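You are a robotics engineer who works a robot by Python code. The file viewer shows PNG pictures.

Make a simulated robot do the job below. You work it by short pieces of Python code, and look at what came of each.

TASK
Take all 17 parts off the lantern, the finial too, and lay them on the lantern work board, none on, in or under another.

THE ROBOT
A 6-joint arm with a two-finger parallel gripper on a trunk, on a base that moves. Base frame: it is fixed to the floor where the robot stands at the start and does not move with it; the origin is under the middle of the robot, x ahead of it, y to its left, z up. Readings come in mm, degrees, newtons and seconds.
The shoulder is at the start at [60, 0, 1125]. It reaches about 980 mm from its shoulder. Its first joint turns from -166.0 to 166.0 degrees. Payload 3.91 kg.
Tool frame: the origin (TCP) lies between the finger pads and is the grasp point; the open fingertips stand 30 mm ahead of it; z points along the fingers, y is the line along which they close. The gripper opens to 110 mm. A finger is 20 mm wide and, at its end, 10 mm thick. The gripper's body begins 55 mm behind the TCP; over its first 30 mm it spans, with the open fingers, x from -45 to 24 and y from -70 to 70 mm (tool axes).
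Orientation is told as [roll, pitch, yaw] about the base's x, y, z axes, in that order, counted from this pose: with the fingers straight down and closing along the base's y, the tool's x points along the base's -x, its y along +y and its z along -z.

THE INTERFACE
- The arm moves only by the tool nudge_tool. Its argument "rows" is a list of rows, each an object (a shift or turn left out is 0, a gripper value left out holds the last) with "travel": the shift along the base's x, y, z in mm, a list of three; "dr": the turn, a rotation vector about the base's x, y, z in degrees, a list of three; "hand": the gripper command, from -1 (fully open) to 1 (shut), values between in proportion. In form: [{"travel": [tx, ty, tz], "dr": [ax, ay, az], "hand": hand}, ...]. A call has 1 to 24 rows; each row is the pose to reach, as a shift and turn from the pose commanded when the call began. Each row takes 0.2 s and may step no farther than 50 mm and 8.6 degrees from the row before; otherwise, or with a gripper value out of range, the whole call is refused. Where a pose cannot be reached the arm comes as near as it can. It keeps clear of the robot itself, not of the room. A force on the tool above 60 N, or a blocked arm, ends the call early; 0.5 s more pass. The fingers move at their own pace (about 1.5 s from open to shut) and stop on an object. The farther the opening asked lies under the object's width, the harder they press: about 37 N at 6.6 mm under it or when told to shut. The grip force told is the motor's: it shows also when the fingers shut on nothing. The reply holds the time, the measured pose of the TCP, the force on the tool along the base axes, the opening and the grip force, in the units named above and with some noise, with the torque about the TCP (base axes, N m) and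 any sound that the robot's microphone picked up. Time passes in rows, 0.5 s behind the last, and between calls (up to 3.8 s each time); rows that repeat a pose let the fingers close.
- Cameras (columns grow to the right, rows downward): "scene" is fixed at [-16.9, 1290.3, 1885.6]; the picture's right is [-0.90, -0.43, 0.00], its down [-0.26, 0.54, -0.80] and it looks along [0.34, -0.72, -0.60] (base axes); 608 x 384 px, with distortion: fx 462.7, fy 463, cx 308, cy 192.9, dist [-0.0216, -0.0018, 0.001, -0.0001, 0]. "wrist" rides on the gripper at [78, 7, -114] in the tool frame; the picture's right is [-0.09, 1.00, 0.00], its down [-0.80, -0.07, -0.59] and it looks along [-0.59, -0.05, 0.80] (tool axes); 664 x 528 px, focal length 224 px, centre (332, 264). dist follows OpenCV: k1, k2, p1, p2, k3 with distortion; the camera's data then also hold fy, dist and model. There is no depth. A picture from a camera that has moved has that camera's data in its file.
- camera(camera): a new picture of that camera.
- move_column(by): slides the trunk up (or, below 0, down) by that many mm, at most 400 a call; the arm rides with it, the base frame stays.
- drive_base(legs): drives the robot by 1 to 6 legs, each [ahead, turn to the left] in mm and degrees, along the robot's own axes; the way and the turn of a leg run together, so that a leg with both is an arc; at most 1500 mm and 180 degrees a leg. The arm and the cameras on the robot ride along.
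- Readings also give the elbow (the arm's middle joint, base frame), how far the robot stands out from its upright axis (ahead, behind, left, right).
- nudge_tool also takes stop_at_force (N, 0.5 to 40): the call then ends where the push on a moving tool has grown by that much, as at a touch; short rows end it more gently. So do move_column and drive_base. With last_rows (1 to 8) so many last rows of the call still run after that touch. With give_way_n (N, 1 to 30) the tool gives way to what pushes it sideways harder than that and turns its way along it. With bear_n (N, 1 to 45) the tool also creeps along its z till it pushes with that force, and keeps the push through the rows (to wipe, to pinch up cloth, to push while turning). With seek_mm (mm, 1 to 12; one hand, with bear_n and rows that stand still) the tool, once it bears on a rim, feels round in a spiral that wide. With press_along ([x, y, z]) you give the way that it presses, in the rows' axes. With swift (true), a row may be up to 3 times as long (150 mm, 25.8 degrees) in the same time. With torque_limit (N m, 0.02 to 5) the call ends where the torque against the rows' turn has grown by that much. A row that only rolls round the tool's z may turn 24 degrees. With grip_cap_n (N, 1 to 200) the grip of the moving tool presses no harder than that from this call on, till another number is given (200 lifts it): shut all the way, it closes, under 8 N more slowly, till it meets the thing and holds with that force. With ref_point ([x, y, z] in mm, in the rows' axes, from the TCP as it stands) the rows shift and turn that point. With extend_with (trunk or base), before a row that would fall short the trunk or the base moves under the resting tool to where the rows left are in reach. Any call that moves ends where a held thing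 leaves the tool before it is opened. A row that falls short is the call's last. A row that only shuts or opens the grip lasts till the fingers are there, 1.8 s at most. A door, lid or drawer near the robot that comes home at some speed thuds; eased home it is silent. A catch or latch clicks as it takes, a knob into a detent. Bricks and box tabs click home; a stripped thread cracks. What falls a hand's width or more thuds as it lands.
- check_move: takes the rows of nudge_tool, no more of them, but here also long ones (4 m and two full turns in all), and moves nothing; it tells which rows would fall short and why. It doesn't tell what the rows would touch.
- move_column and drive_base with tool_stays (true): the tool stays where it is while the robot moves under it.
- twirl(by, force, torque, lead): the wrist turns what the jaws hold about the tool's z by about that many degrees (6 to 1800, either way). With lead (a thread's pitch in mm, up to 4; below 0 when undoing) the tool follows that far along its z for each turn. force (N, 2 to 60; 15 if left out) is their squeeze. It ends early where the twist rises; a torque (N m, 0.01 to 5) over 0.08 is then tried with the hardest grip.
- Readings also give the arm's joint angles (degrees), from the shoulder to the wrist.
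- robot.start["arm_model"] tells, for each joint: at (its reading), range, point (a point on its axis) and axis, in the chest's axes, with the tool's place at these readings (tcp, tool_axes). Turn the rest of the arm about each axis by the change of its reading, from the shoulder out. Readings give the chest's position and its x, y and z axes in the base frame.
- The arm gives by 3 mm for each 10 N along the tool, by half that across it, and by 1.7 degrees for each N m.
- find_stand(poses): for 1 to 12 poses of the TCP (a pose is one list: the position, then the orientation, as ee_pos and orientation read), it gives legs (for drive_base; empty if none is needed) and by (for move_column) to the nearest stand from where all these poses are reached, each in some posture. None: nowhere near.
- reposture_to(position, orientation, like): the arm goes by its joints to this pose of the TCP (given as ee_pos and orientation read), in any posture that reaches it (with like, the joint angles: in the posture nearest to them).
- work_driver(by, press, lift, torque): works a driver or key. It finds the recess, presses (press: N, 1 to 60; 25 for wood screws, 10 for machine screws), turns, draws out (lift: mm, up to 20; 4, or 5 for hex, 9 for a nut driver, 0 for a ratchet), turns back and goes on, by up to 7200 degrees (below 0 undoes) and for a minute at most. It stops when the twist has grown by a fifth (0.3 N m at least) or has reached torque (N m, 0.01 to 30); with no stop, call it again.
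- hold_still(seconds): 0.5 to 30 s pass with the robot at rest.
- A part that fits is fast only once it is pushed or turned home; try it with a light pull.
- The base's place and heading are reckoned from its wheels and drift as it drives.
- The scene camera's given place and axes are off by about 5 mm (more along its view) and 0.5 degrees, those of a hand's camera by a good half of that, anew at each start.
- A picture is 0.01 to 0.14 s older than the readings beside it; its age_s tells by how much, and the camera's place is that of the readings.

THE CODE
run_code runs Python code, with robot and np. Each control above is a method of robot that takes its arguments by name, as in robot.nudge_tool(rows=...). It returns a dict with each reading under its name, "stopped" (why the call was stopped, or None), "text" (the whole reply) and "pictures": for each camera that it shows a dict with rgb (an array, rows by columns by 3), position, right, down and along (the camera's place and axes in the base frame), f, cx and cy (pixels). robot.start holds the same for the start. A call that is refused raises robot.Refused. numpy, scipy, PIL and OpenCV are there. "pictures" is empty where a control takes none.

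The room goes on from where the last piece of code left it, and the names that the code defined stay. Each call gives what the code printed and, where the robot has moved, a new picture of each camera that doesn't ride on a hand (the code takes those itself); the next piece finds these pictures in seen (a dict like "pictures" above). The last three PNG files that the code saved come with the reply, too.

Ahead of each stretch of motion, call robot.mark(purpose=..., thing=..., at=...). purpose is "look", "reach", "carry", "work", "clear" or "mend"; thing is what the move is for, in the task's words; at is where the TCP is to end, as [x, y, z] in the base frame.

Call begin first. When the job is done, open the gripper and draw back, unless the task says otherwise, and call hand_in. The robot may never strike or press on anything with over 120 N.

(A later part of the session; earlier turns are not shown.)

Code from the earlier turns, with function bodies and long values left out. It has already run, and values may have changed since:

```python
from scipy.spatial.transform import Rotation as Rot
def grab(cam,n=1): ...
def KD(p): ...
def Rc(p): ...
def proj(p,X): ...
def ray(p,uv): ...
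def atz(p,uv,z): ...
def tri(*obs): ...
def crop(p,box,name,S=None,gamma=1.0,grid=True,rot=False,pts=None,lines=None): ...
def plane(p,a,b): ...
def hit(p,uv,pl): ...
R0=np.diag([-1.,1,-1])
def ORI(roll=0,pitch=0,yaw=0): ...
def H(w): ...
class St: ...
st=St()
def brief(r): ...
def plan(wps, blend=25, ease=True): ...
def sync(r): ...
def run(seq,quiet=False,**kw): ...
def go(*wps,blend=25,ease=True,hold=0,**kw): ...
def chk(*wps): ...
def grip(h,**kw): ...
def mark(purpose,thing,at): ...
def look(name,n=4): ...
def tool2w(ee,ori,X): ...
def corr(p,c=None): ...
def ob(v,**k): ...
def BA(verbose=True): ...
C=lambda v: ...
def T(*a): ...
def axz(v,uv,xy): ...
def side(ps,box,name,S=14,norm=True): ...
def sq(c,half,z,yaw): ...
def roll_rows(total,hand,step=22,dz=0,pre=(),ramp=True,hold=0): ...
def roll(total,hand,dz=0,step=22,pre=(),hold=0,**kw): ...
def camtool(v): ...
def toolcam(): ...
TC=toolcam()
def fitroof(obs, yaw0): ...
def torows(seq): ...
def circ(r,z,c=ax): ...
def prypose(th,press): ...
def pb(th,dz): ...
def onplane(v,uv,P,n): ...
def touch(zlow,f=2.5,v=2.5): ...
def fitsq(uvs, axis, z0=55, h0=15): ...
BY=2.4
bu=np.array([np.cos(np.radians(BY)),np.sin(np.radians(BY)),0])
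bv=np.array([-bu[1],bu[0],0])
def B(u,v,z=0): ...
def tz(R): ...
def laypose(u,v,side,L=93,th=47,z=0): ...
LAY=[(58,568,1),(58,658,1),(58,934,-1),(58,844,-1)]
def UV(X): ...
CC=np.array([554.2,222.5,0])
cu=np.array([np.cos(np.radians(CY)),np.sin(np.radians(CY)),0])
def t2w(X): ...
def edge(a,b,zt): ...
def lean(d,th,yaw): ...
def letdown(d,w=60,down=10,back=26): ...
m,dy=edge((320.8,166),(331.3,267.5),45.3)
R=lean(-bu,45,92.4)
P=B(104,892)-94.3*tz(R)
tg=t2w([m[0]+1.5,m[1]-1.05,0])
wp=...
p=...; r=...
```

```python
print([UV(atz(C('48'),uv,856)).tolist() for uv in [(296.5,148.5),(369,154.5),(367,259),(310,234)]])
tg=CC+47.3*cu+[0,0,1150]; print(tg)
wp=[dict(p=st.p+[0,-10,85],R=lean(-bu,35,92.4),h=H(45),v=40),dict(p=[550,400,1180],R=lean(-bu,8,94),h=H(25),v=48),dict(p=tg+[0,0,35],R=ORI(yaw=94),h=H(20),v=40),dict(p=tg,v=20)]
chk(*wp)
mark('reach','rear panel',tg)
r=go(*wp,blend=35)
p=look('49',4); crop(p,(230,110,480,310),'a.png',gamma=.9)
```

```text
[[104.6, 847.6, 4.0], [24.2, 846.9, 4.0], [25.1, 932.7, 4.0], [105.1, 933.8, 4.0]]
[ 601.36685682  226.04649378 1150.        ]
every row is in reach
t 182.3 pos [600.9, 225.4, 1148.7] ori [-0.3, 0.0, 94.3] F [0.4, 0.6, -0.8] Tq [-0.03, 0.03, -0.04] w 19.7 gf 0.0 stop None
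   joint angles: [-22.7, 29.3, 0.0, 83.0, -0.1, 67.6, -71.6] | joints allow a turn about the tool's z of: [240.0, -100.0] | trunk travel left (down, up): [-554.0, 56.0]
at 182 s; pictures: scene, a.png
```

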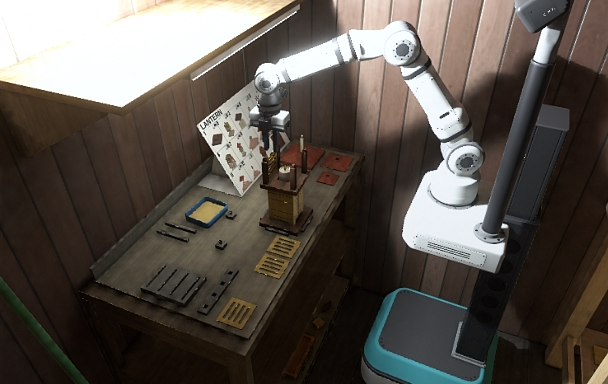

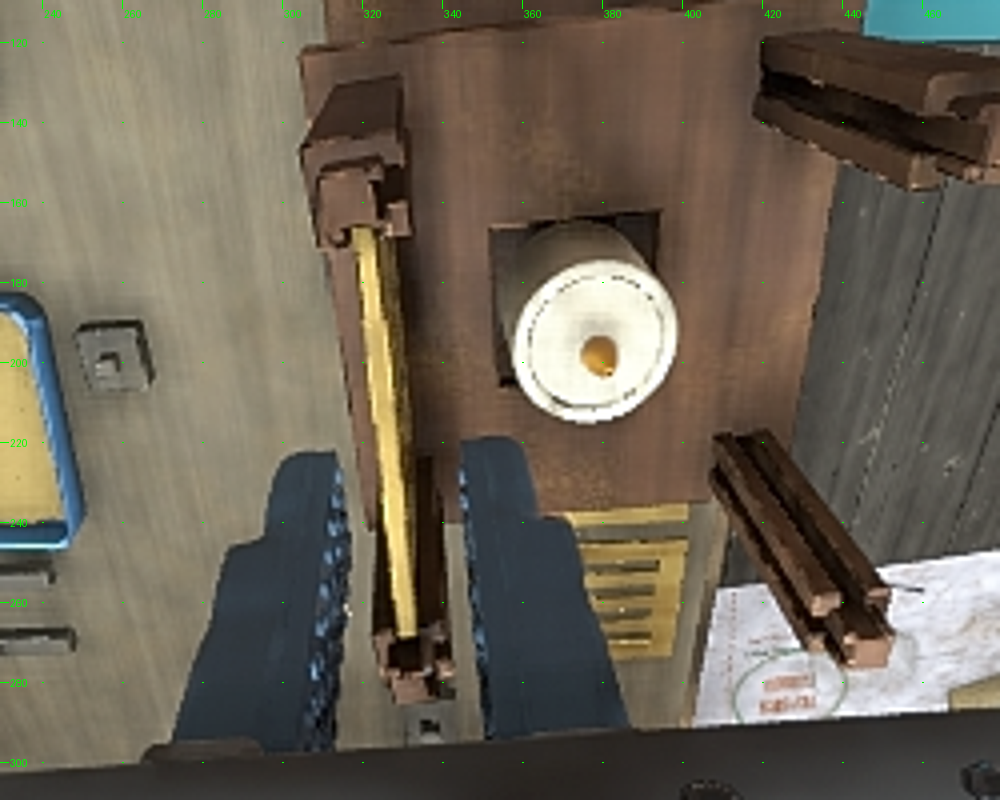

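```python
m,dy=edge((320.3,167),(331,268.5),43.7)
R=lean(-bu,45,92.4); P=B(104,794)-94.3*tz(R); print(P)
tg=t2w([m[0]+0.7,m[1]-1.05,0]); tg[2]=1121
wp=[dict(p=[*tg[:2],1135],v=7),dict(p=[*tg[:2],1205],v=16),dict(p=[*tg[:2],1226],v=20,b=8),dict(p=[530,390,1225],R=lean(-bu,10,93),v=45),dict(p=P+[0,0,110],R=R,v=48),dict(p=P+[0,0,12],v=30)]
chk(*wp[2:],dict(p=P-bu*27+[0,0,-10]))
mark('reach','rear panel',tg)
r=go(dict(p=tg,R=ORI(yaw=94-dy+0.3),h=H(15),v=14))
r=grip(1.,grip_cap_n=25)
assert 2<r['grip_width']<5
mark('carry','rear panel',P)
r=go(*wp,blend=35)
r=touch(P[2]-12,f=2.2,v=3)
p=look('50',4); crop(p,(100,40,560,310),'a.png',gamma=.8)
if r['stopped'] and abs(r['ee_pos'][2]-P[2])<6:
    r=run(letdown(-bu),stop_at_force=8)
    p=look('51',4); crop(p,(100,0,560,310),'b.png',gamma=.8)
S=grab('scene',8); crop(S,(245,130,325,240),'c.png',gamma=.6)
```

```text
tool [41.6 -1.9 43.7] [-43.   -2.3  43.7] [-0.7 -2.1 43.7] 0.3
[472.03782564 536.8663194  918.68016947]
every row is in reach
t 183.4 pos [604.6, 225.2, 1118.8] ori [-0.2, 0.0, 94.3] F [-0.2, -0.8, 0.5] Tq [0.01, 0.02, -0.01] w 15.7 gf 0.2 stop None
   joint angles: [-22.6, 31.1, 0.0, 84.7, -0.1, 64.1, -71.7] | joints allow a turn about the tool's z of: [240.0, -100.0] | trunk travel left (down, up): [-554.0, 56.0]
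t 184.7 pos [604.3, 224.9, 1118.7] ori [-0.2, 0.0, 94.3] F [-0.6, -0.5, 0.2] Tq [0.04, 0.02, 0.0] w 3.1 gf 22.6 stop None
   mean force: [-0.09, -0.05, 0.26] | joint angles: [-22.6, 31.1, 0.0, 84.7, -0.1, 64.1, -71.7] | joints allow a turn about the tool's z of: [240.0, -100.0] | trunk travel left (down, up): [-554.0, 56.0]
t 189.5 pos [471.0, 535.2, 928.4] ori [-45.3, 0.0, 92.5] F [0.2, -0.8, -0.3] Tq [0.01, 0.01, 0.0] w 3.1 gf 22.7 stop None
   joint angles: [-63.4, 52.0, 0.0, 90.8, -76.5, 39.7, 34.2] | joints allow a turn about the tool's z of: [140.0, -200.0] | trunk travel left (down, up): [-554.0, 56.0]
t 191.1 pos [471.6, 537.0, 919.6] ori [-45.3, 0.1, 92.6] F [-0.4, -0.1, 0.3] Tq [0.03, -0.03, -0.01] w 3.1 gf 22.9 stop stopped in row 5: the force on the tool changed by as much as was asked; the commanded pose now lies on the row's line, as far along as the tool got
   joint angles: [-63.4, 53.1, 0.0, 90.4, -77.2, 39.5, 35.2] | joints allow a turn about the tool's z of: [130.0, -200.0] | trunk travel left (down, up): [-554.0, 56.0] | stopped in row 5: the force on the tool changed by as much as was asked; the commanded pose now lies on the row's line, as far along as the tool got
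t 194.6 pos [444.6, 537.2, 914.3] ori [-45.3, 0.1, 92.6] F [0.5, 0.3, 0.2] Tq [-0.02, 0.02, 0.01] w 60.1 gf 0.0 stop None
   joint angles: [-65.7, 52.5, 0.0, 93.1, -78.1, 40.4, 38.7] | joints allow a turn about the tool's z of: [130.0, -210.0] | trunk travel left (down, up): [-554.0, 56.0]
at 195 s; pictures: scene, a.png, b.png, c.png
```

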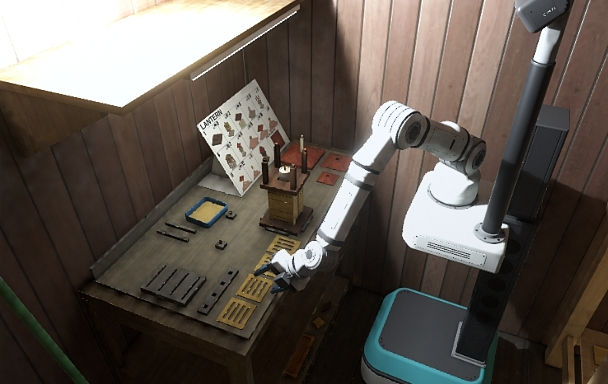

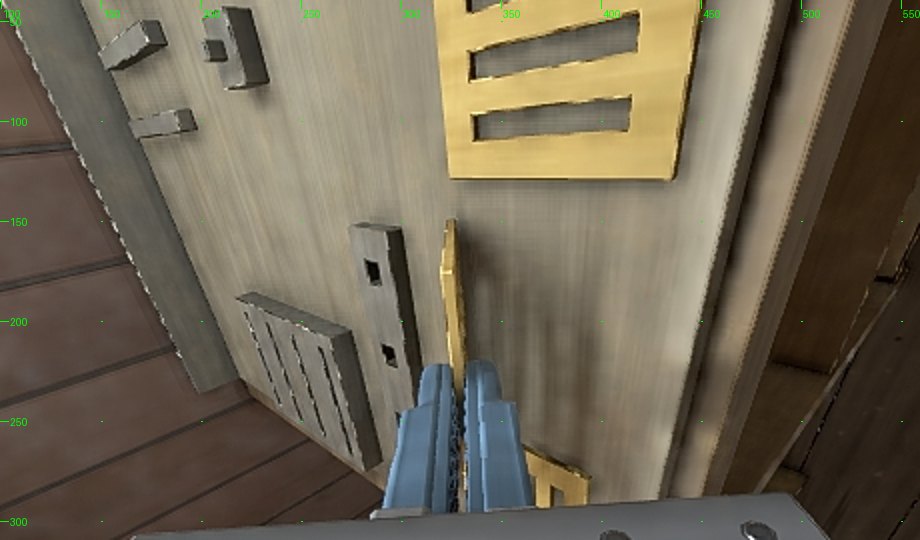

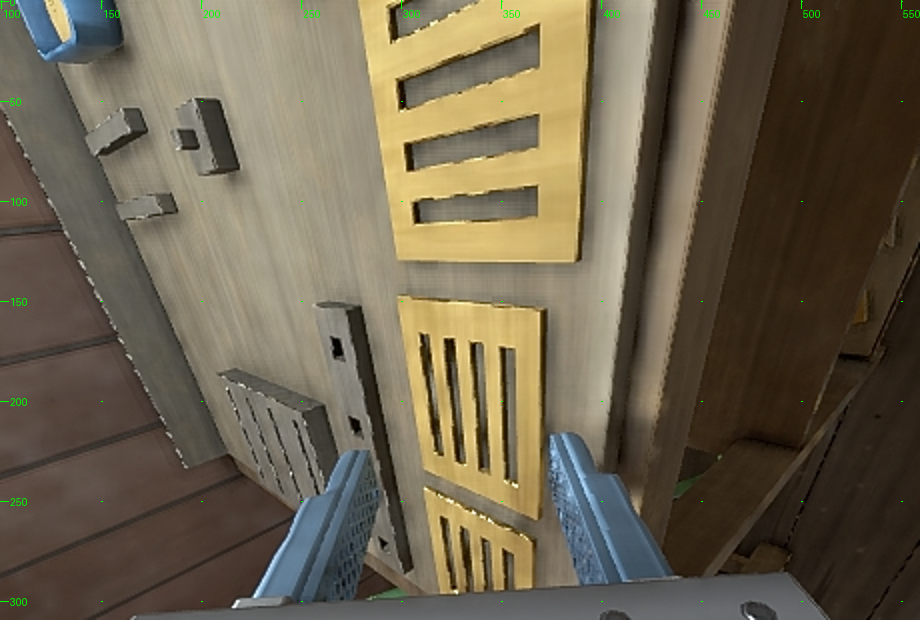

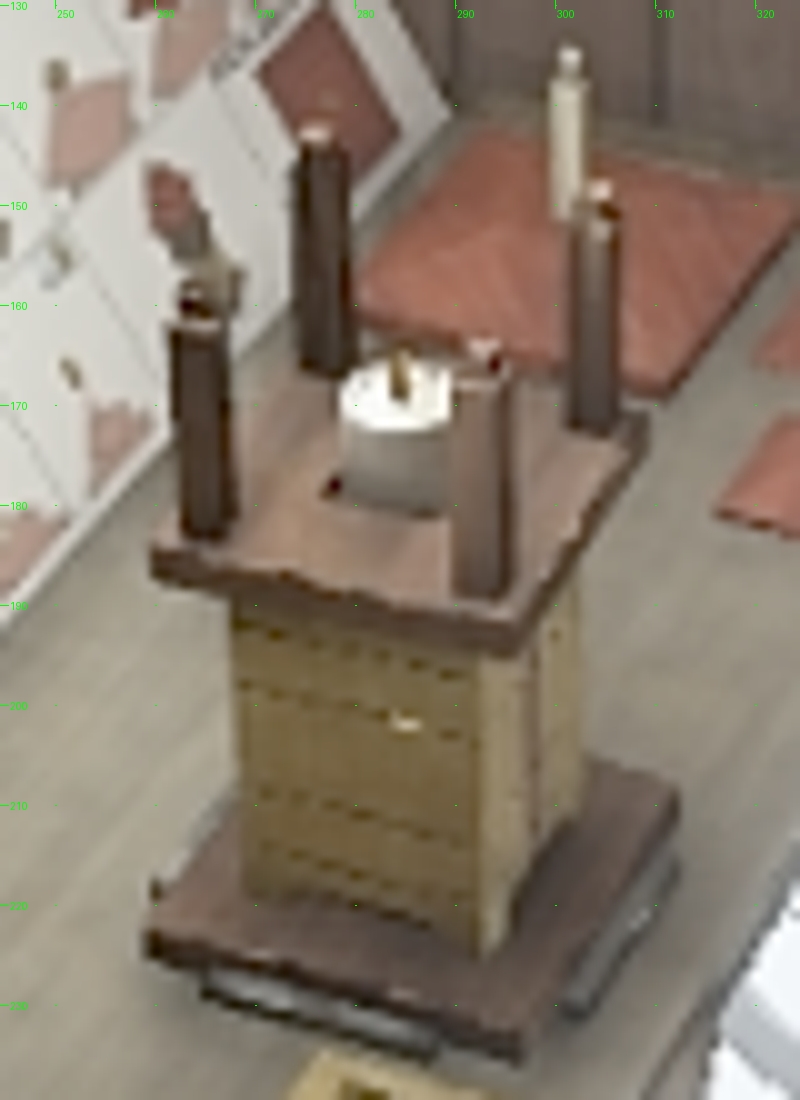

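```python
print([UV(atz(C('51'),uv,856)).tolist() for uv in [(298,147.5),(371,154),(369,259),(311,234)]])
CC=np.array([557.,222.4,0]); CY=4.2; cu=np.array([np.cos(np.radians(CY)),np.sin(np.radians(CY)),0]); cv_=np.array([-cu[1],cu[0],0])
Rpick=lean(cv_,55,90+CY); Rput=lean(-bv,35,90+BY)
def postpick(su,sv): 
    Q=CC+47.2*(su*cu+sv*cv_)-2*cv_+[0,0,1082]; return Q-30*tz(Rpick)
def postput(u): return B(u,305,7.5)-30*tz(Rput)
for (su,sv),u in zip([(-1,1),(1,1),(-1,-1),(1,-1)],[30,156,72,114]):
    G=postpick(su,sv); P=postput(u); print(G.round(),P.round(),end=' ')
    chk(dict(p=[500,450,1100],R=lean(-bu,10,93)),dict(p=G-40*tz(Rpick),R=Rpick),dict(p=G),dict(p=G+[0,0,60]),dict(p=[G[0],130,1200],R=lean(cv_,0,93)),dict(p=P+[0,-10,120],R=Rput),dict(p=P))
G=postpick(-1,1); pre=G-38*tz(Rpick)
wp=[dict(p=st.p+[0,0,80],R=lean(-bu,35,92.4),h=H(50),v=40),dict(p=[495,420,1120],R=lean(cv_,30,93.5),h=H(38),v=45),dict(p=pre-35*tz(Rpick),R=Rpick,h=H(34),v=35),dict(p=pre,v=18)]
chk(*wp)
mark('reach','front left post',pre)
r=go(*wp,blend=30)
p=look('52',4)
def postlines(su,sv,h=9.3):
    c=CC+47.2*(su*cu+sv*cv_); return [sq(c[:2],h,1106,CY),sq(c[:2],h,1026,CY),sq(c[:2],5,1117,CY)]
crop(C('52'),(230,110,440,310),'a.png',gamma=.8,lines=postlines(-1,1))
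```

```text
[[101.6, 748.8, 4.0], [22.5, 748.2, 4.0], [22.5, 833.4, 4.0], [102.5, 835.1, 4.0]]
[ 505.  289. 1099.] [486.  31. 884.] every row is in reach
[ 599.  295. 1099.] [612.  36. 884.] every row is in reach
[ 512.  194. 1099.] [528.  33. 884.] every row is in reach
[ 606.  201. 1099.] [570.  34. 884.] every row is in reach
every row is in reach
t 198.0 pos [501.8, 319.0, 1121.1] ori [-0.3, 55.0, 94.3] F [0.1, -0.1, 0.2] Tq [0.01, 0.01, -0.01] w 34.1 gf 0.2 stop None
   joint angles: [-48.7, 44.5, 0.0, 75.0, -37.1, 102.2, -39.6] | joints allow a turn about the tool's z of: [210.0, -130.0] | trunk travel left (down, up): [-554.0, 56.0]
at 198 s; pictures: scene, a.png
```

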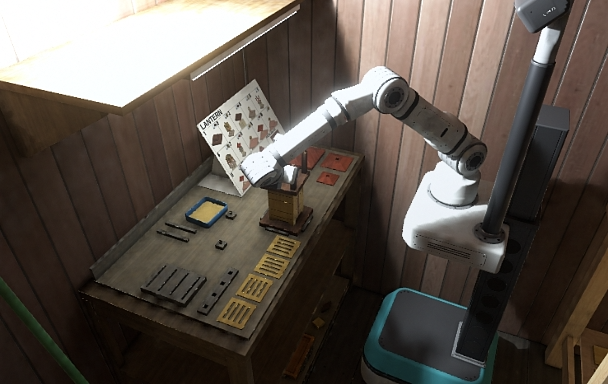

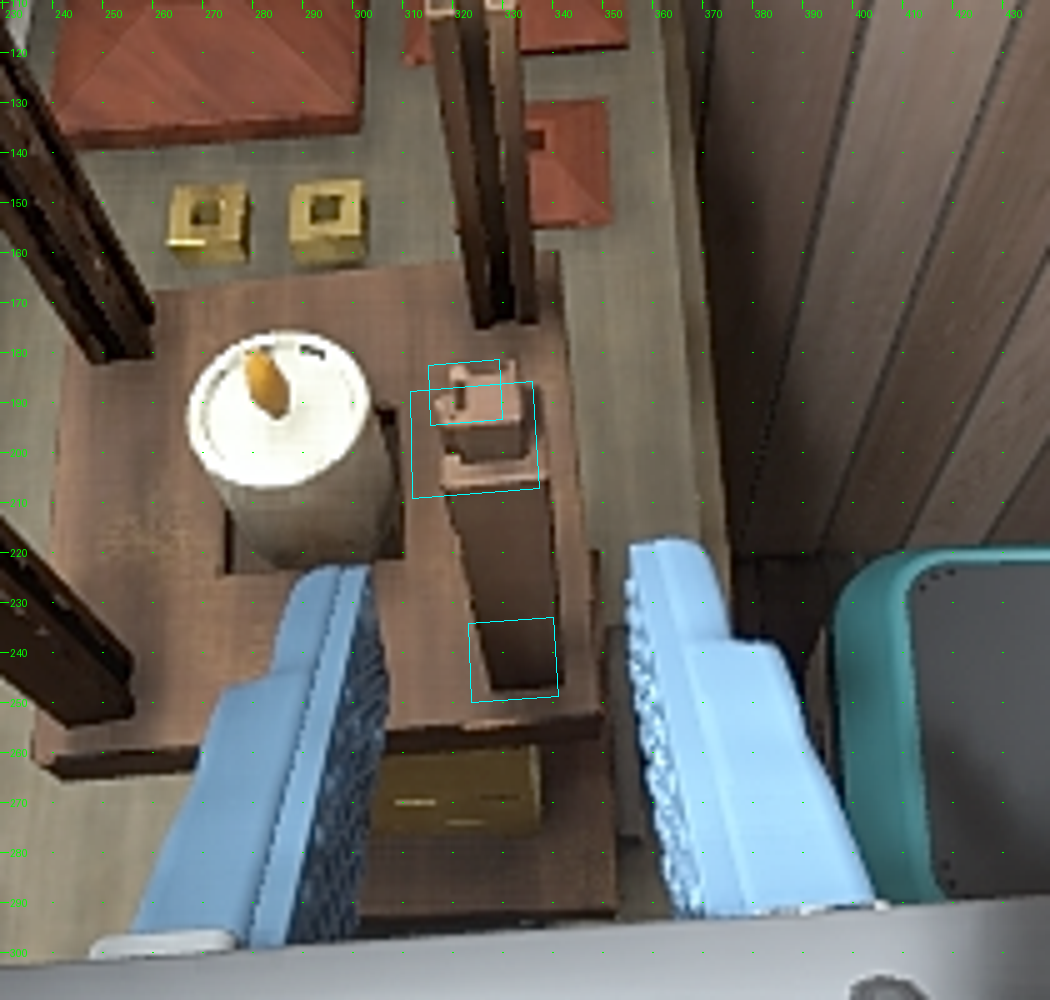

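```python
def wcam(p=None):
    Rt=st.R.as_matrix()@R0; q=dict(TC); q['position']=st.p+Rt@(TC['position']-[0,1.05,0])
    for k in('right','down','along'): q[k]=Rt@TC[k]
    if p is not None: q['rgb']=p['rgb']
    return q
def postfrom(a,b):
    c=wcam(); A_,B_=atz(c,a,1106),atz(c,b,1106); d=A_-B_
    ctr=(A_+B_)/2-8*cv_; print('width',np.linalg.norm(d).round(1),'yaw',np.degrees(np.arctan2(d[1],d[0])).round(1),'centre',ctr.round(1)); return ctr
ctr=postfrom((317.5,207.5),(339,206))
print(atz(wcam(),(334.8,247.2),1026)-8*cv_)
Q=np.array([*ctr[:2],1083])-0.5*cv_; G=Q-30*tz(Rpick)
mark('reach','front left post',G)
r=go(dict(p=G,h=H(27),v=14))
r=grip(1.,grip_cap_n=18)
p=look('53',4); crop(p,(230,110,440,310),'a.png',gamma=.8)
assert 13<r['grip_width']<18
mark('work','front left post',G+[0,0,18])
r=go(dict(p=G+[0,0,18],v=4),stop_at_force=5,ease=False,hold=2)
p=look('54',4); crop(p,(230,110,440,310),'b.png',gamma=.8)
```

```text
width 15.9 yaw 3.3 centre [ 506.8  267.1 1106. ]
[ 506.49327632  265.92220271 1026.        ]
t 199.2 pos [505.1, 290.7, 1100.2] ori [-0.3, 55.0, 94.3] F [-0.4, -0.1, 0.9] Tq [0.03, -0.01, -0.03] w 26.8 gf 0.0 stop None
   joint angles: [-46.7, 43.2, 0.0, 81.0, -37.9, 97.6, -38.1] | joints allow a turn about the tool's z of: [210.0, -130.0] | trunk travel left (down, up): [-554.0, 56.0]
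t 200.4 pos [505.0, 290.4, 1100.1] ori [-0.2, 55.0, 94.4] F [-0.4, -0.5, 0.6] Tq [-0.03, 0.05, -0.03] w 15.6 gf 18.1 stop None
   mean force: [-0.34, 0.0, -0.06] | joint angles: [-46.7, 43.2, 0.0, 81.0, -37.8, 97.6, -38.1] | joints allow a turn about the tool's z of: [210.0, -130.0] | trunk travel left (down, up): [-554.0, 56.0]
t 202.0 pos [503.1, 291.4, 1118.3] ori [-0.2, 55.0, 94.4] F [0.0, -0.2, -0.6] Tq [-0.02, -0.01, 0.04] w 15.5 gf 18.3 stop None
   mean force: [0.16, 0.23, 0.04] | joint angles: [-46.8, 41.9, 0.0, 80.4, -37.9, 99.1, -39.2] | joints allow a turn about the tool's z of: [210.0, -130.0] | trunk travel left (down, up): [-554.0, 56.0]
at 202 s; pictures: scene, a.png, b.png
```

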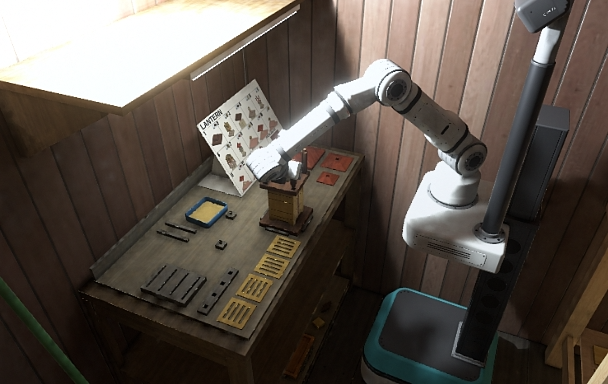

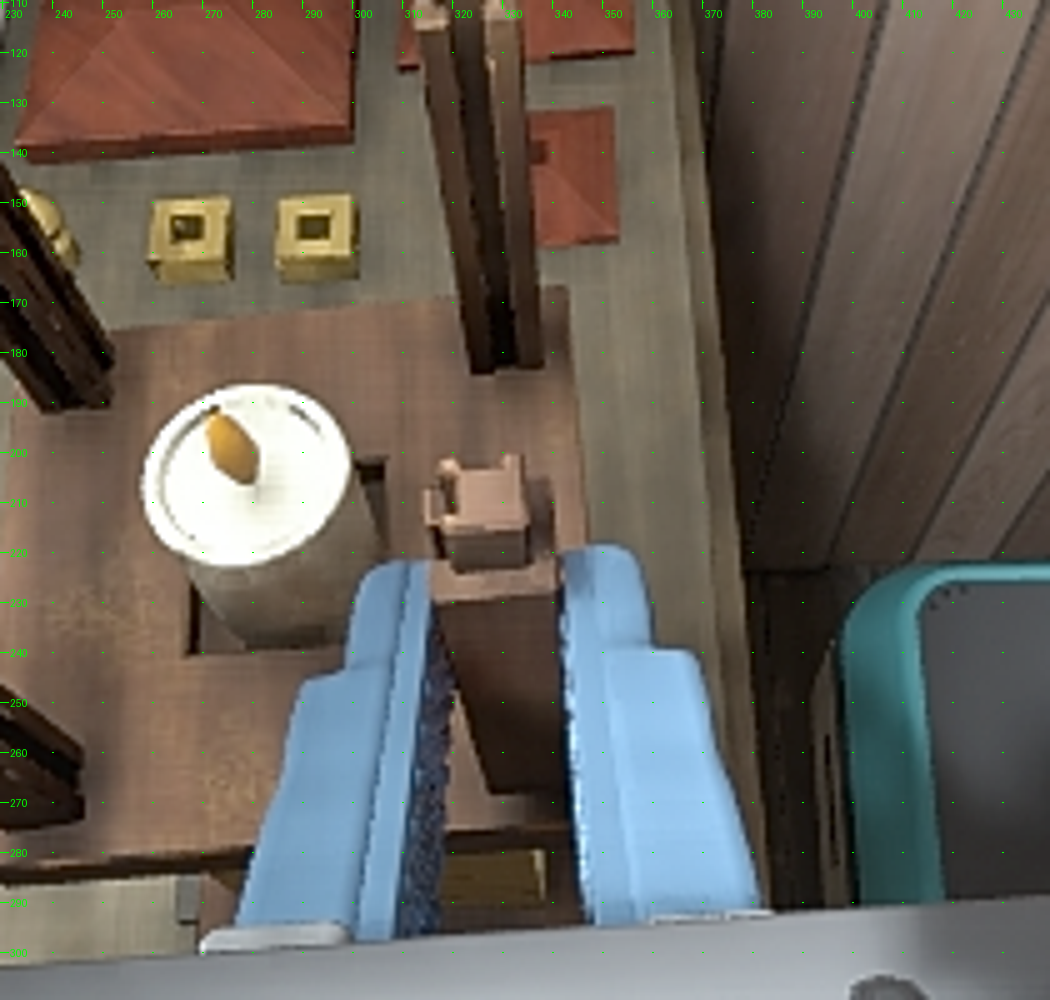

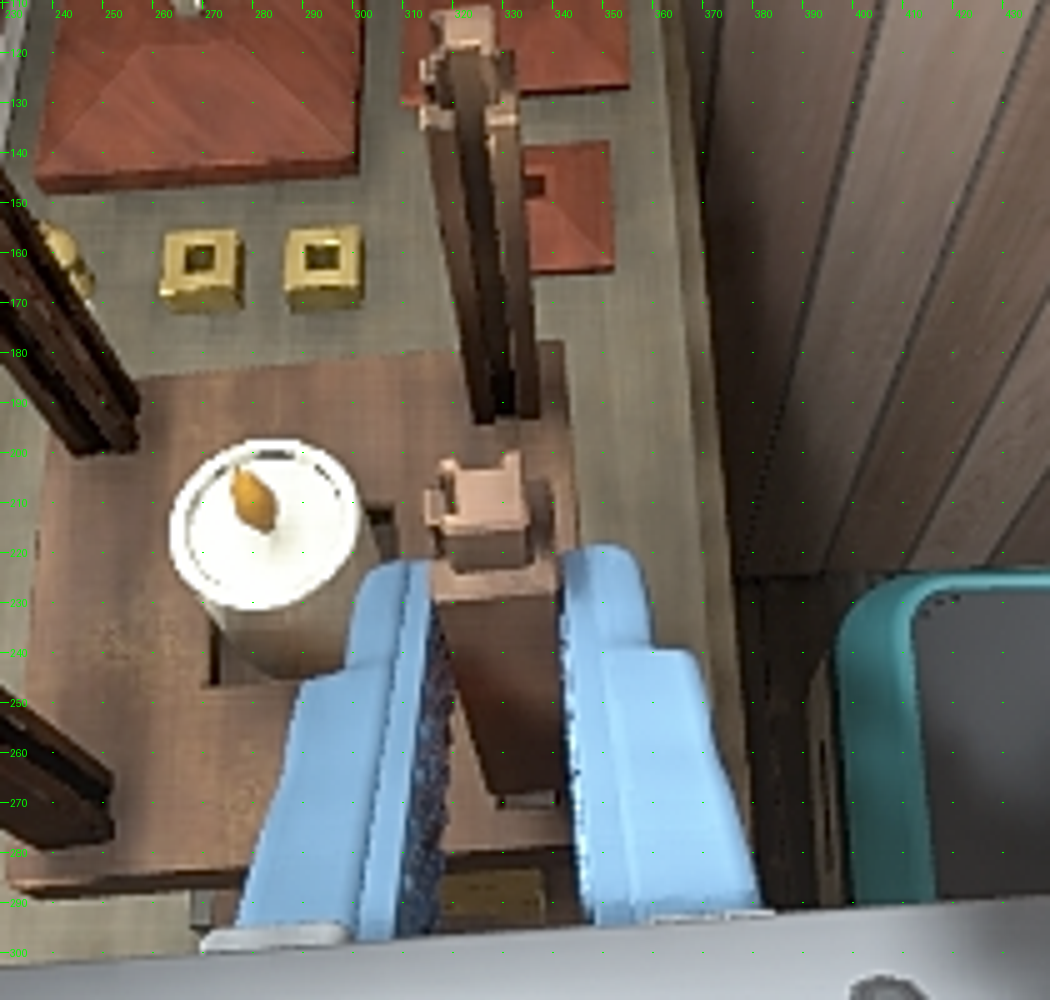

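```python
def carrypost(name,u,high):
    P=postput(u); g=st.p.copy()
    mark('carry',name,P)
    if high: wp=[dict(p=[g[0],g[1]-5,1222],R=lean(cv_,42,94),v=35),dict(p=[g[0]*.6+P[0]*.4,110,1218],R=lean(cv_,0,93),v=40),dict(p=[P[0],22,1100],R=Rput,v=45),dict(p=P+[0,0,10],v=42)]
    else: wp=[dict(p=[g[0],g[1]-45,1150],R=lean(cv_,35,94),v=30),dict(p=[g[0]*.4+P[0]*.6,60,1140],R=lean(cv_,-5,93),v=40),dict(p=[P[0],24,1030],R=Rput,v=45),dict(p=P+[0,0,10],v=42)]
    r=go(*wp,blend=35)
    r=touch(P[2]-8,f=2.2,v=2.5); return r,P
r,P=carrypost('front left post',30,True)
p=look('55',4); crop(p,(150,60,520,310),'a.png',gamma=.8)
S=grab('scene',8); crop(S,(265,100,375,230),'c.png',gamma=.6)
```

```text
t 206.2 pos [485.0, 29.0, 892.9] ori [-0.6, -34.7, 92.8] F [0.2, -0.5, -0.2] Tq [0.02, 0.02, -0.01] w 15.5 gf 18.1 stop None
   joint angles: [11.5, 41.3, 0.0, 121.5, 56.4, 41.6, -155.2] | joints allow a turn about the tool's z of: [320.0, -10.0] | trunk travel left (down, up): [-554.0, 56.0]
t 207.9 pos [486.3, 30.1, 884.8] ori [-0.6, -34.7, 92.8] F [-1.4, -1.0, 1.6] Tq [0.04, 0.03, -0.04] w 15.5 gf 18.1 stop stopped in row 6: the force on the tool changed by as much as was asked; the commanded pose now lies on the row's line, as far along as the tool got
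   joint angles: [11.4, 42.6, 0.0, 121.3, 57.5, 41.1, -156.6] | joints allow a turn about the tool's z of: [330.0, -10.0] | trunk travel left (down, up): [-554.0, 56.0] | stopped in row 6: the force on the tool changed by as much as was asked; the commanded pose now lies on the row's line, as far along as the tool got
at 208 s; pictures: scene, a.png, c.png
```

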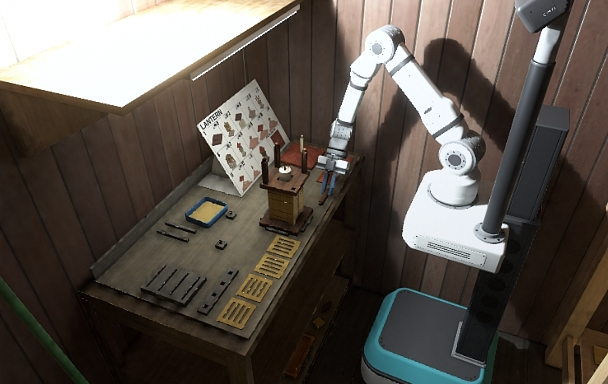

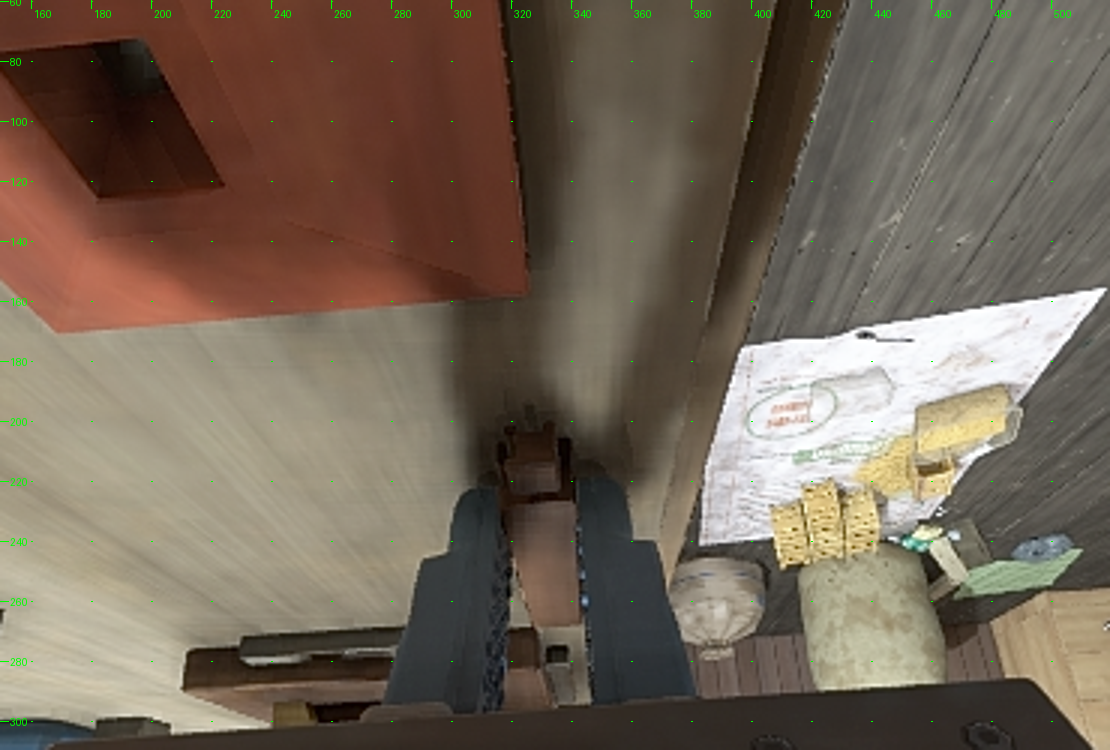

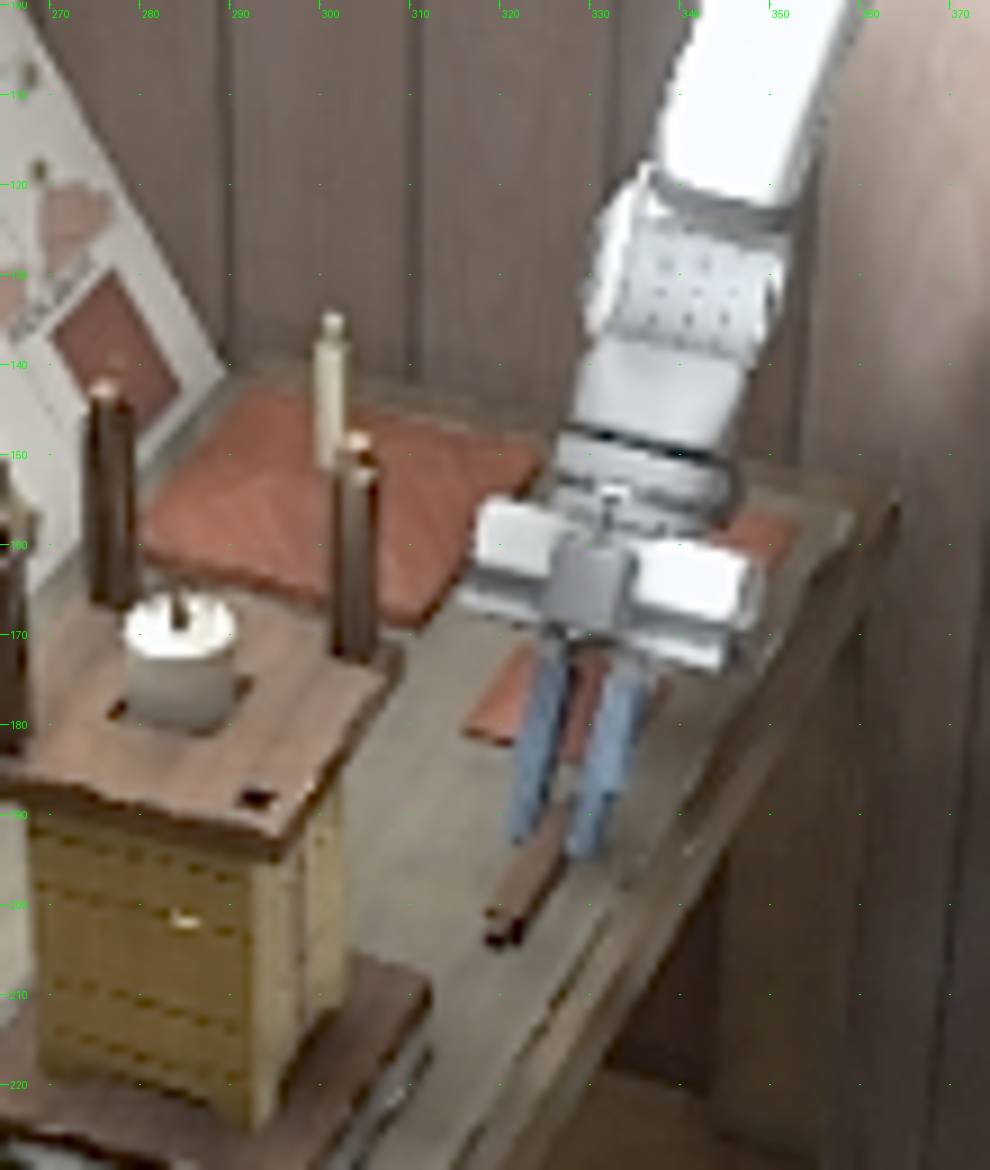

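```python
def nextpost(prev,name,su,sv,view):
    mark('clear',prev,st.p-40*tz(st.R))
    grip(H(25),quiet=True)
    G=postpick(su,sv); pre=G-38*tz(Rpick); g=st.p.copy()
    mark('reach',name,pre)
    if sv>0: wp=[dict(p=g+[0,-12,70],v=35),dict(p=[g[0]*.6+pre[0]*.4,70,1190],R=lean(cv_,-5,93),h=H(34),v=48),dict(p=[pre[0],290,1200],R=lean(cv_,42,94),v=48),dict(p=pre-22*tz(Rpick),R=Rpick,v=35,b=12),dict(p=pre,v=18)]
    else: wp=[dict(p=g+[0,-12,70],v=35),dict(p=[g[0]*.5+pre[0]*.5,70,1180],R=lean(cv_,0,93),h=H(34),v=48),dict(p=[pre[0],205,1185],R=lean(cv_,45,94),v=45),dict(p=pre-22*tz(Rpick),R=Rpick,v=35,b=12),dict(p=pre,v=18)]
    r=go(*wp,blend=35)
    p=look(view,4); crop(wcam(p),(250,130,420,290),'a.png',gamma=.8,lines=postlines(su,sv,8)[:1])
    return r
r=nextpost('front left post','rear left post',1,1,'56')
```

```text
t 212.8 pos [596.9, 326.8, 1119.7] ori [-0.6, 55.3, 93.9] F [-0.3, 0.3, -0.5] Tq [0.0, -0.02, 0.04] w 33.9 gf 0.1 stop None
   joint angles: [-43.4, 57.0, 0.0, 50.9, -42.4, 108.4, -51.0] | joints allow a turn about the tool's z of: [220.0, -120.0] | trunk travel left (down, up): [-554.0, 56.0]
at 213 s; pictures: scene, a.png
```

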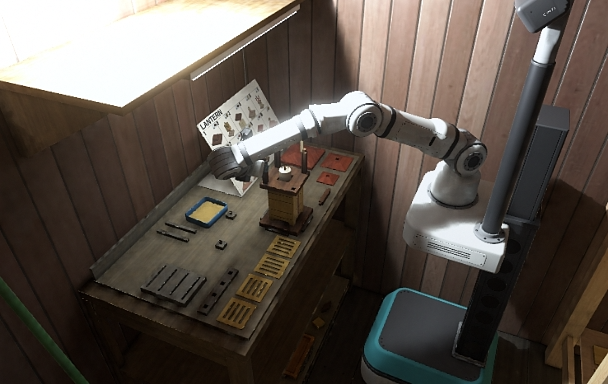

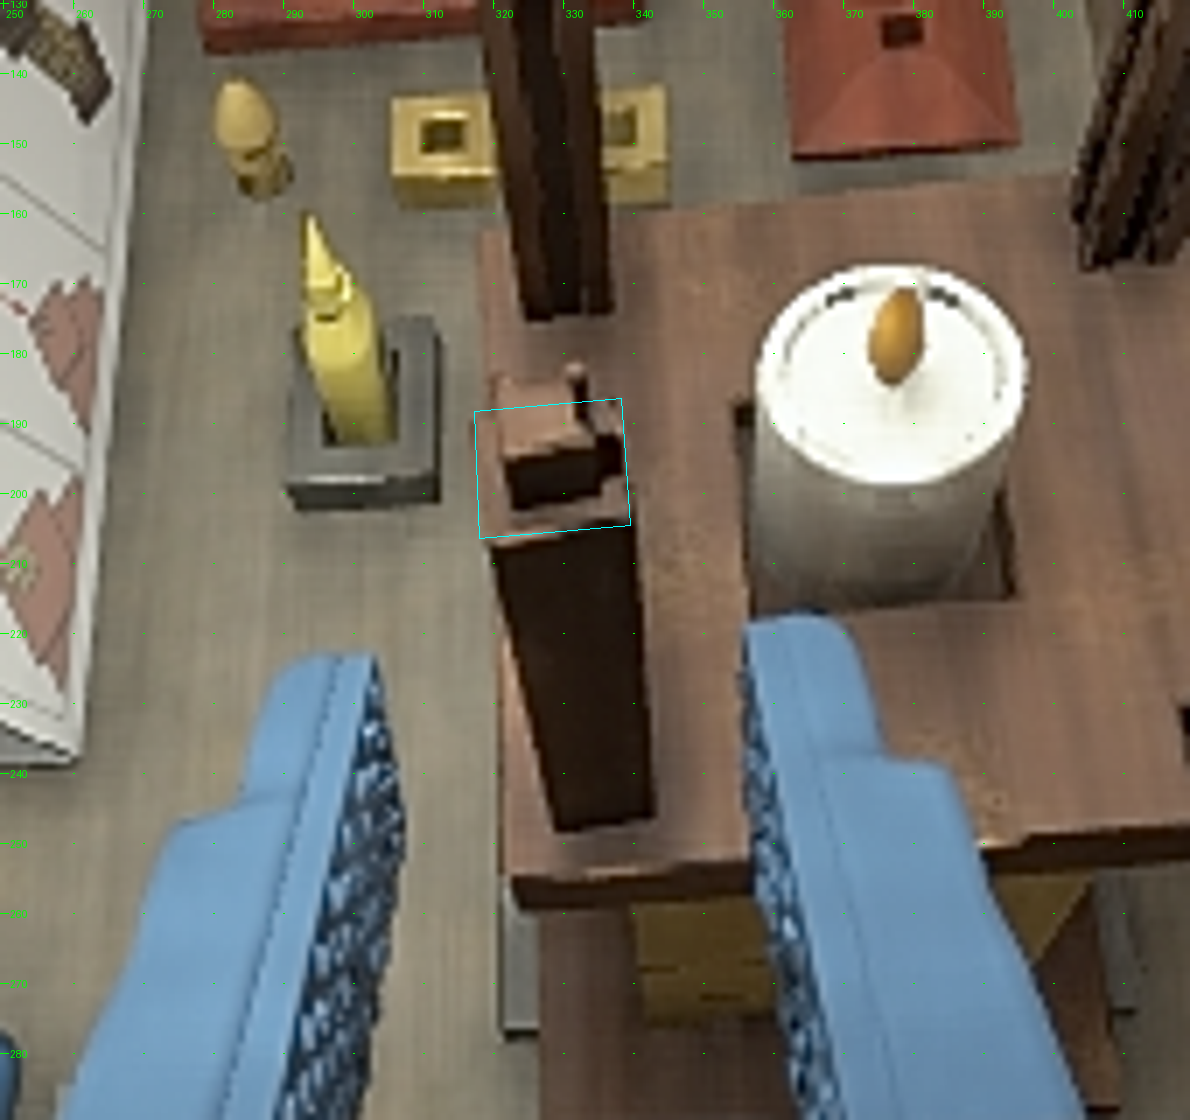

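```python
def takepost(name,a,b,u,high,view):
    ctr=postfrom(a,b); Q=np.array([*ctr[:2],1083])-0.5*cv_; G=Q-30*tz(Rpick)
    mark('reach',name,G)
    go(dict(p=G,h=H(27),v=14),quiet=True)
    r=grip(1.,grip_cap_n=18)
    assert 13<r['grip_width']<18
    mark('work',name,G+[0,0,18])
    r=go(dict(p=G+[0,0,18],v=4.5),stop_at_force=5,ease=False)
    assert not r['stopped'] and r['wrist_force'][2]>-2.5
    r,P=carrypost(name,u,high)
    p=look(view,4); crop(p,(150,60,520,310),'b.png',gamma=.8)
    assert r['stopped'] and abs(r['ee_pos'][2]-P[2])<5
takepost('rear left post',(319,207.7),(340.3,204.7),150,True,'57')
r=nextpost('rear left post','front right post',-1,-1,'58')
```

```text
width 15.9 yaw 8.0 centre [ 599.9  273.5 1106. ]
t 215.4 pos [596.6, 299.0, 1100.1] ori [-0.3, 55.2, 94.0] F [-1.3, 0.4, 0.7] Tq [-0.03, -0.03, -0.02] w 15.3 gf 17.4 stop None
   mean force: [0.34, 0.14, 0.58] | joint angles: [-41.6, 54.4, 0.0, 59.2, -42.1, 103.0, -48.3] | joints allow a turn about the tool's z of: [220.0, -120.0] | trunk travel left (down, up): [-554.0, 56.0]
t 216.8 pos [596.4, 298.0, 1117.9] ori [-0.3, 55.0, 94.0] F [-0.1, 0.7, 0.0] Tq [0.03, 0.01, 0.01] w 15.3 gf 17.0 stop None
   joint angles: [-41.5, 53.2, 0.0, 58.6, -42.4, 104.2, -49.6] | joints allow a turn about the tool's z of: [220.0, -120.0] | trunk travel left (down, up): [-554.0, 56.0]
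t 221.1 pos [604.8, 37.0, 895.1] ori [-0.4, -34.7, 92.6] F [0.0, 0.0, 0.0] Tq [-0.04, 0.0, 0.0] w 15.3 gf 17.0 stop None
   joint angles: [8.3, 49.7, 0.0, 99.0, 47.6, 49.5, -138.3] | joints allow a turn about the tool's z of: [310.0, -30.0] | trunk travel left (down, up): [-554.0, 56.0]
t 222.7 pos [606.5, 36.7, 886.4] ori [-0.4, -34.7, 92.6] F [-0.6, -0.6, 0.5] Tq [0.07, -0.01, 0.01] w 15.3 gf 17.1 stop stopped in row 5: the force on the tool changed by as much as was asked; the commanded pose now lies on the row's line, as far along as the tool got
   joint angles: [8.3, 50.8, 0.0, 98.5, 47.9, 49.2, -139.0] | joints allow a turn about the tool's z of: [310.0, -30.0] | trunk travel left (down, up): [-554.0, 56.0] | stopped in row 5: the force on the tool changed by as much as was asked; the commanded pose now lies on the row's line, as far along as the tool got
t 227.1 pos [507.6, 224.8, 1120.0] ori [-0.3, 55.1, 94.4] F [0.4, 0.9, 0.2] Tq [0.0, 0.01, -0.04] w 34.5 gf 0.0 stop None
   joint angles: [-42.1, 36.0, 0.0, 90.9, -40.9, 93.0, -39.3] | joints allow a turn about the tool's z of: [210.0, -130.0] | trunk travel left (down, up): [-554.0, 56.0]
at 227 s; pictures: scene, b.png, a.png
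```

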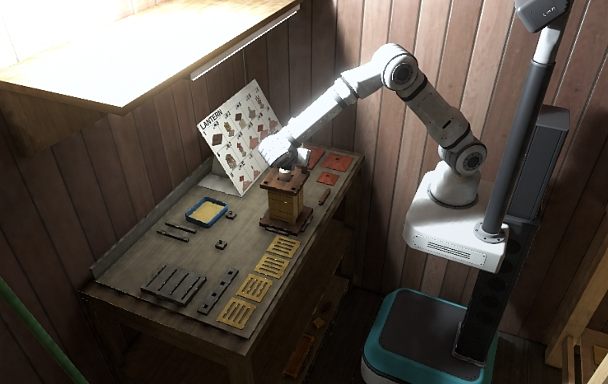

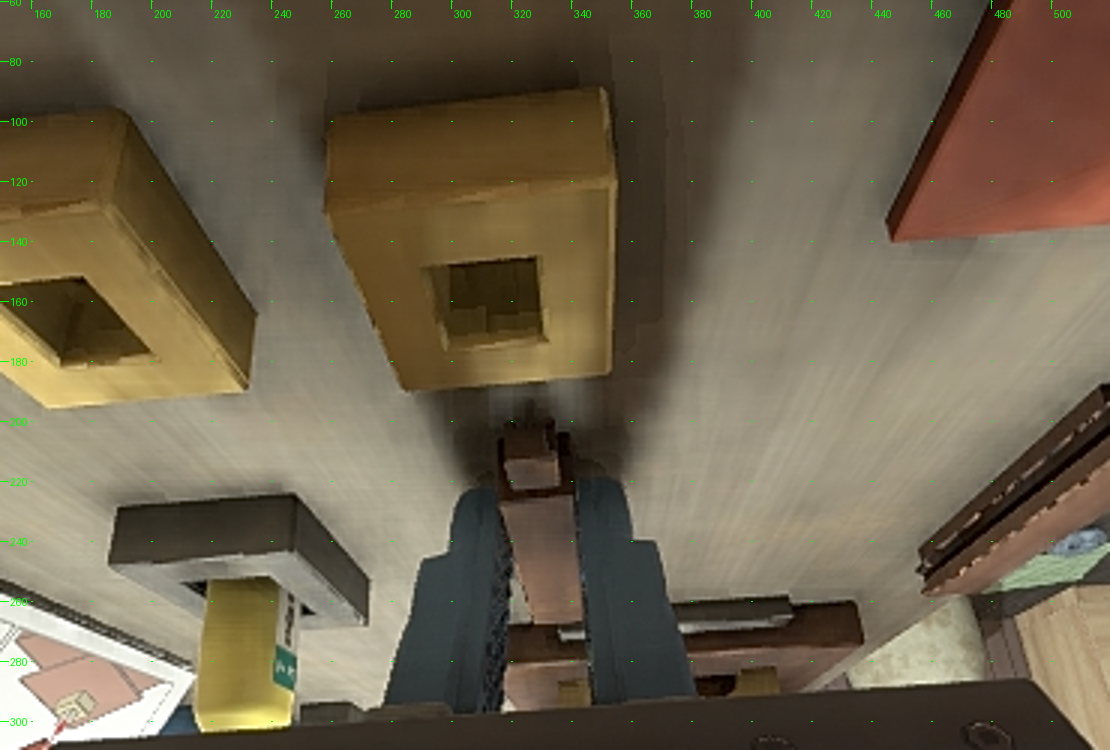

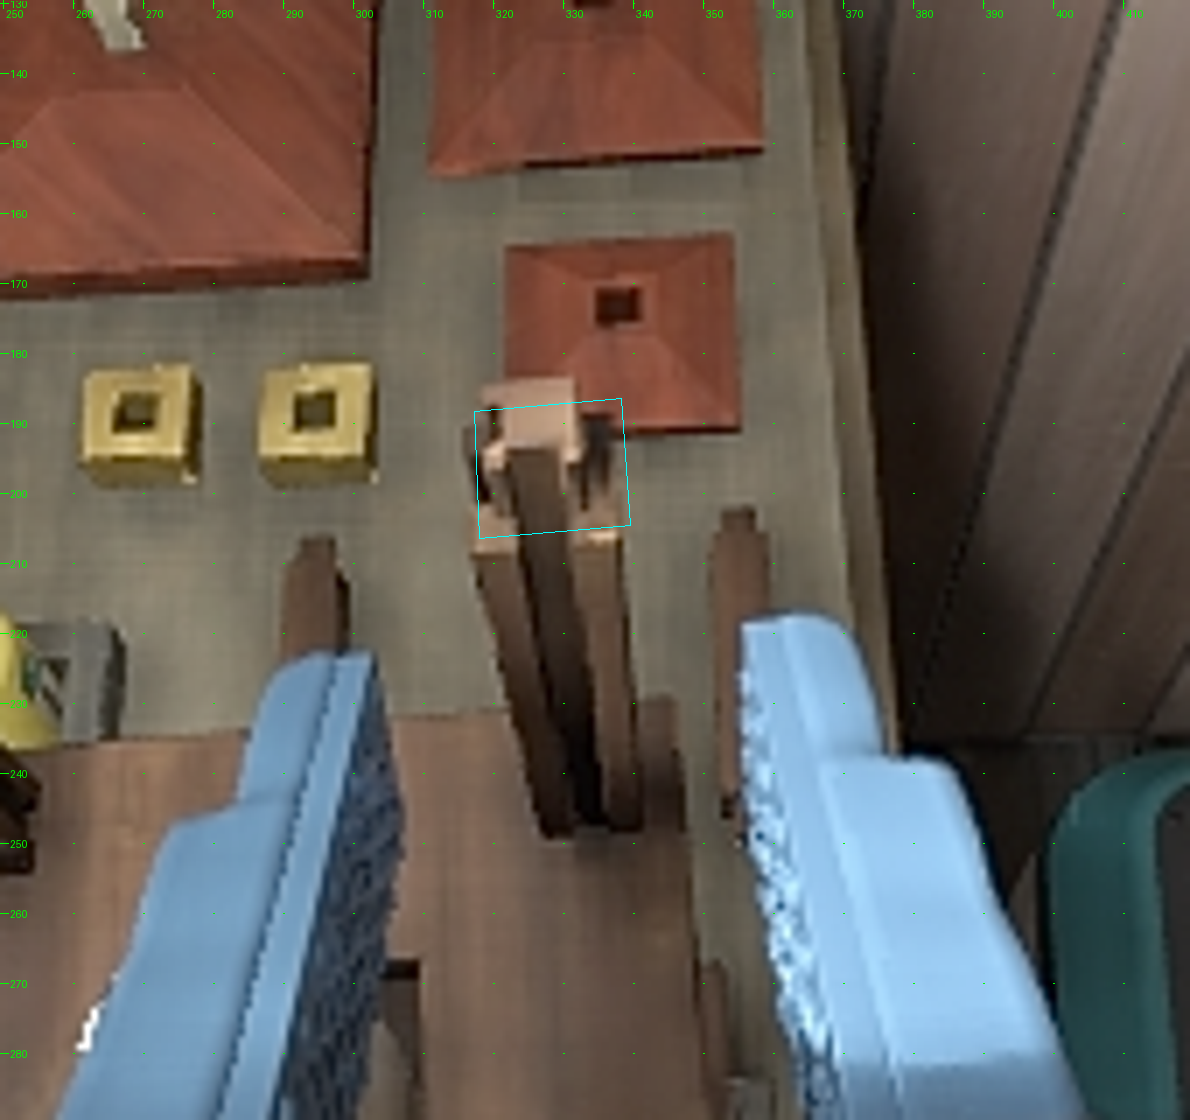

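```python
takepost('front right post',(316.8,208.7),(338.3,207),70,False,'59')
r=nextpost('front right post','rear right post',1,-1,'60')
```

```text
width 15.9 yaw 4.0 centre [ 514.2  173.9 1106. ]
t 230.0 pos [511.4, 197.4, 1100.5] ori [-0.3, 55.2, 94.4] F [0.9, -0.1, 0.8] Tq [0.01, -0.09, 0.05] w 15.3 gf 18.2 stop None
   mean force: [0.02, 0.2, -0.02] | joint angles: [-39.9, 35.9, 0.0, 95.1, -42.3, 89.0, -37.9] | joints allow a turn about the tool's z of: [210.0, -130.0] | trunk travel left (down, up): [-554.0, 56.0]
t 231.5 pos [510.9, 196.8, 1117.1] ori [-0.1, 55.3, 94.5] F [-0.4, 0.4, 0.5] Tq [-0.05, -0.04, -0.02] w 15.2 gf 18.2 stop None
   joint angles: [-39.9, 34.4, 0.0, 94.5, -42.2, 90.6, -39.4] | joints allow a turn about the tool's z of: [210.0, -130.0] | trunk travel left (down, up): [-554.0, 56.0]
t 235.1 pos [524.7, 31.4, 893.9] ori [-0.3, -34.9, 92.6] F [0.2, 0.4, 0.3] Tq [-0.02, 0.0, 0.0] w 15.2 gf 17.9 stop None
   joint angles: [10.4, 43.8, 0.0, 114.4, 53.0, 44.4, -149.1] | joints allow a turn about the tool's z of: [320.0, -20.0] | trunk travel left (down, up): [-554.0, 56.0]
t 236.8 pos [524.4, 31.4, 884.7] ori [-0.3, -34.9, 92.6] F [0.5, 0.1, 1.5] Tq [-0.02, 0.01, -0.01] w 15.2 gf 18.2 stop stopped in row 6: the force on the tool changed by as much as was asked; the commanded pose now lies on the row's line, as far along as the tool got
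   joint angles: [10.4, 45.0, 0.0, 114.1, 53.7, 43.8, -150.1] | joints allow a turn about the tool's z of: [320.0, -20.0] | trunk travel left (down, up): [-554.0, 56.0] | stopped in row 6: the force on the tool changed by as much as was asked; the commanded pose now lies on the row's line, as far along as the tool got
t 241.3 pos [603.5, 233.1, 1121.4] ori [-0.5, 55.0, 94.0] F [-0.6, -1.0, 0.5] Tq [0.0, -0.01, 0.02] w 33.7 gf 0.1 stop None
   joint angles: [-37.1, 46.8, 0.0, 70.5, -44.3, 97.3, -48.8] | joints allow a turn about the tool's z of: [220.0, -120.0] | trunk travel left (down, up): [-554.0, 56.0]
at 241 s; pictures: scene, b.png, a.png
```

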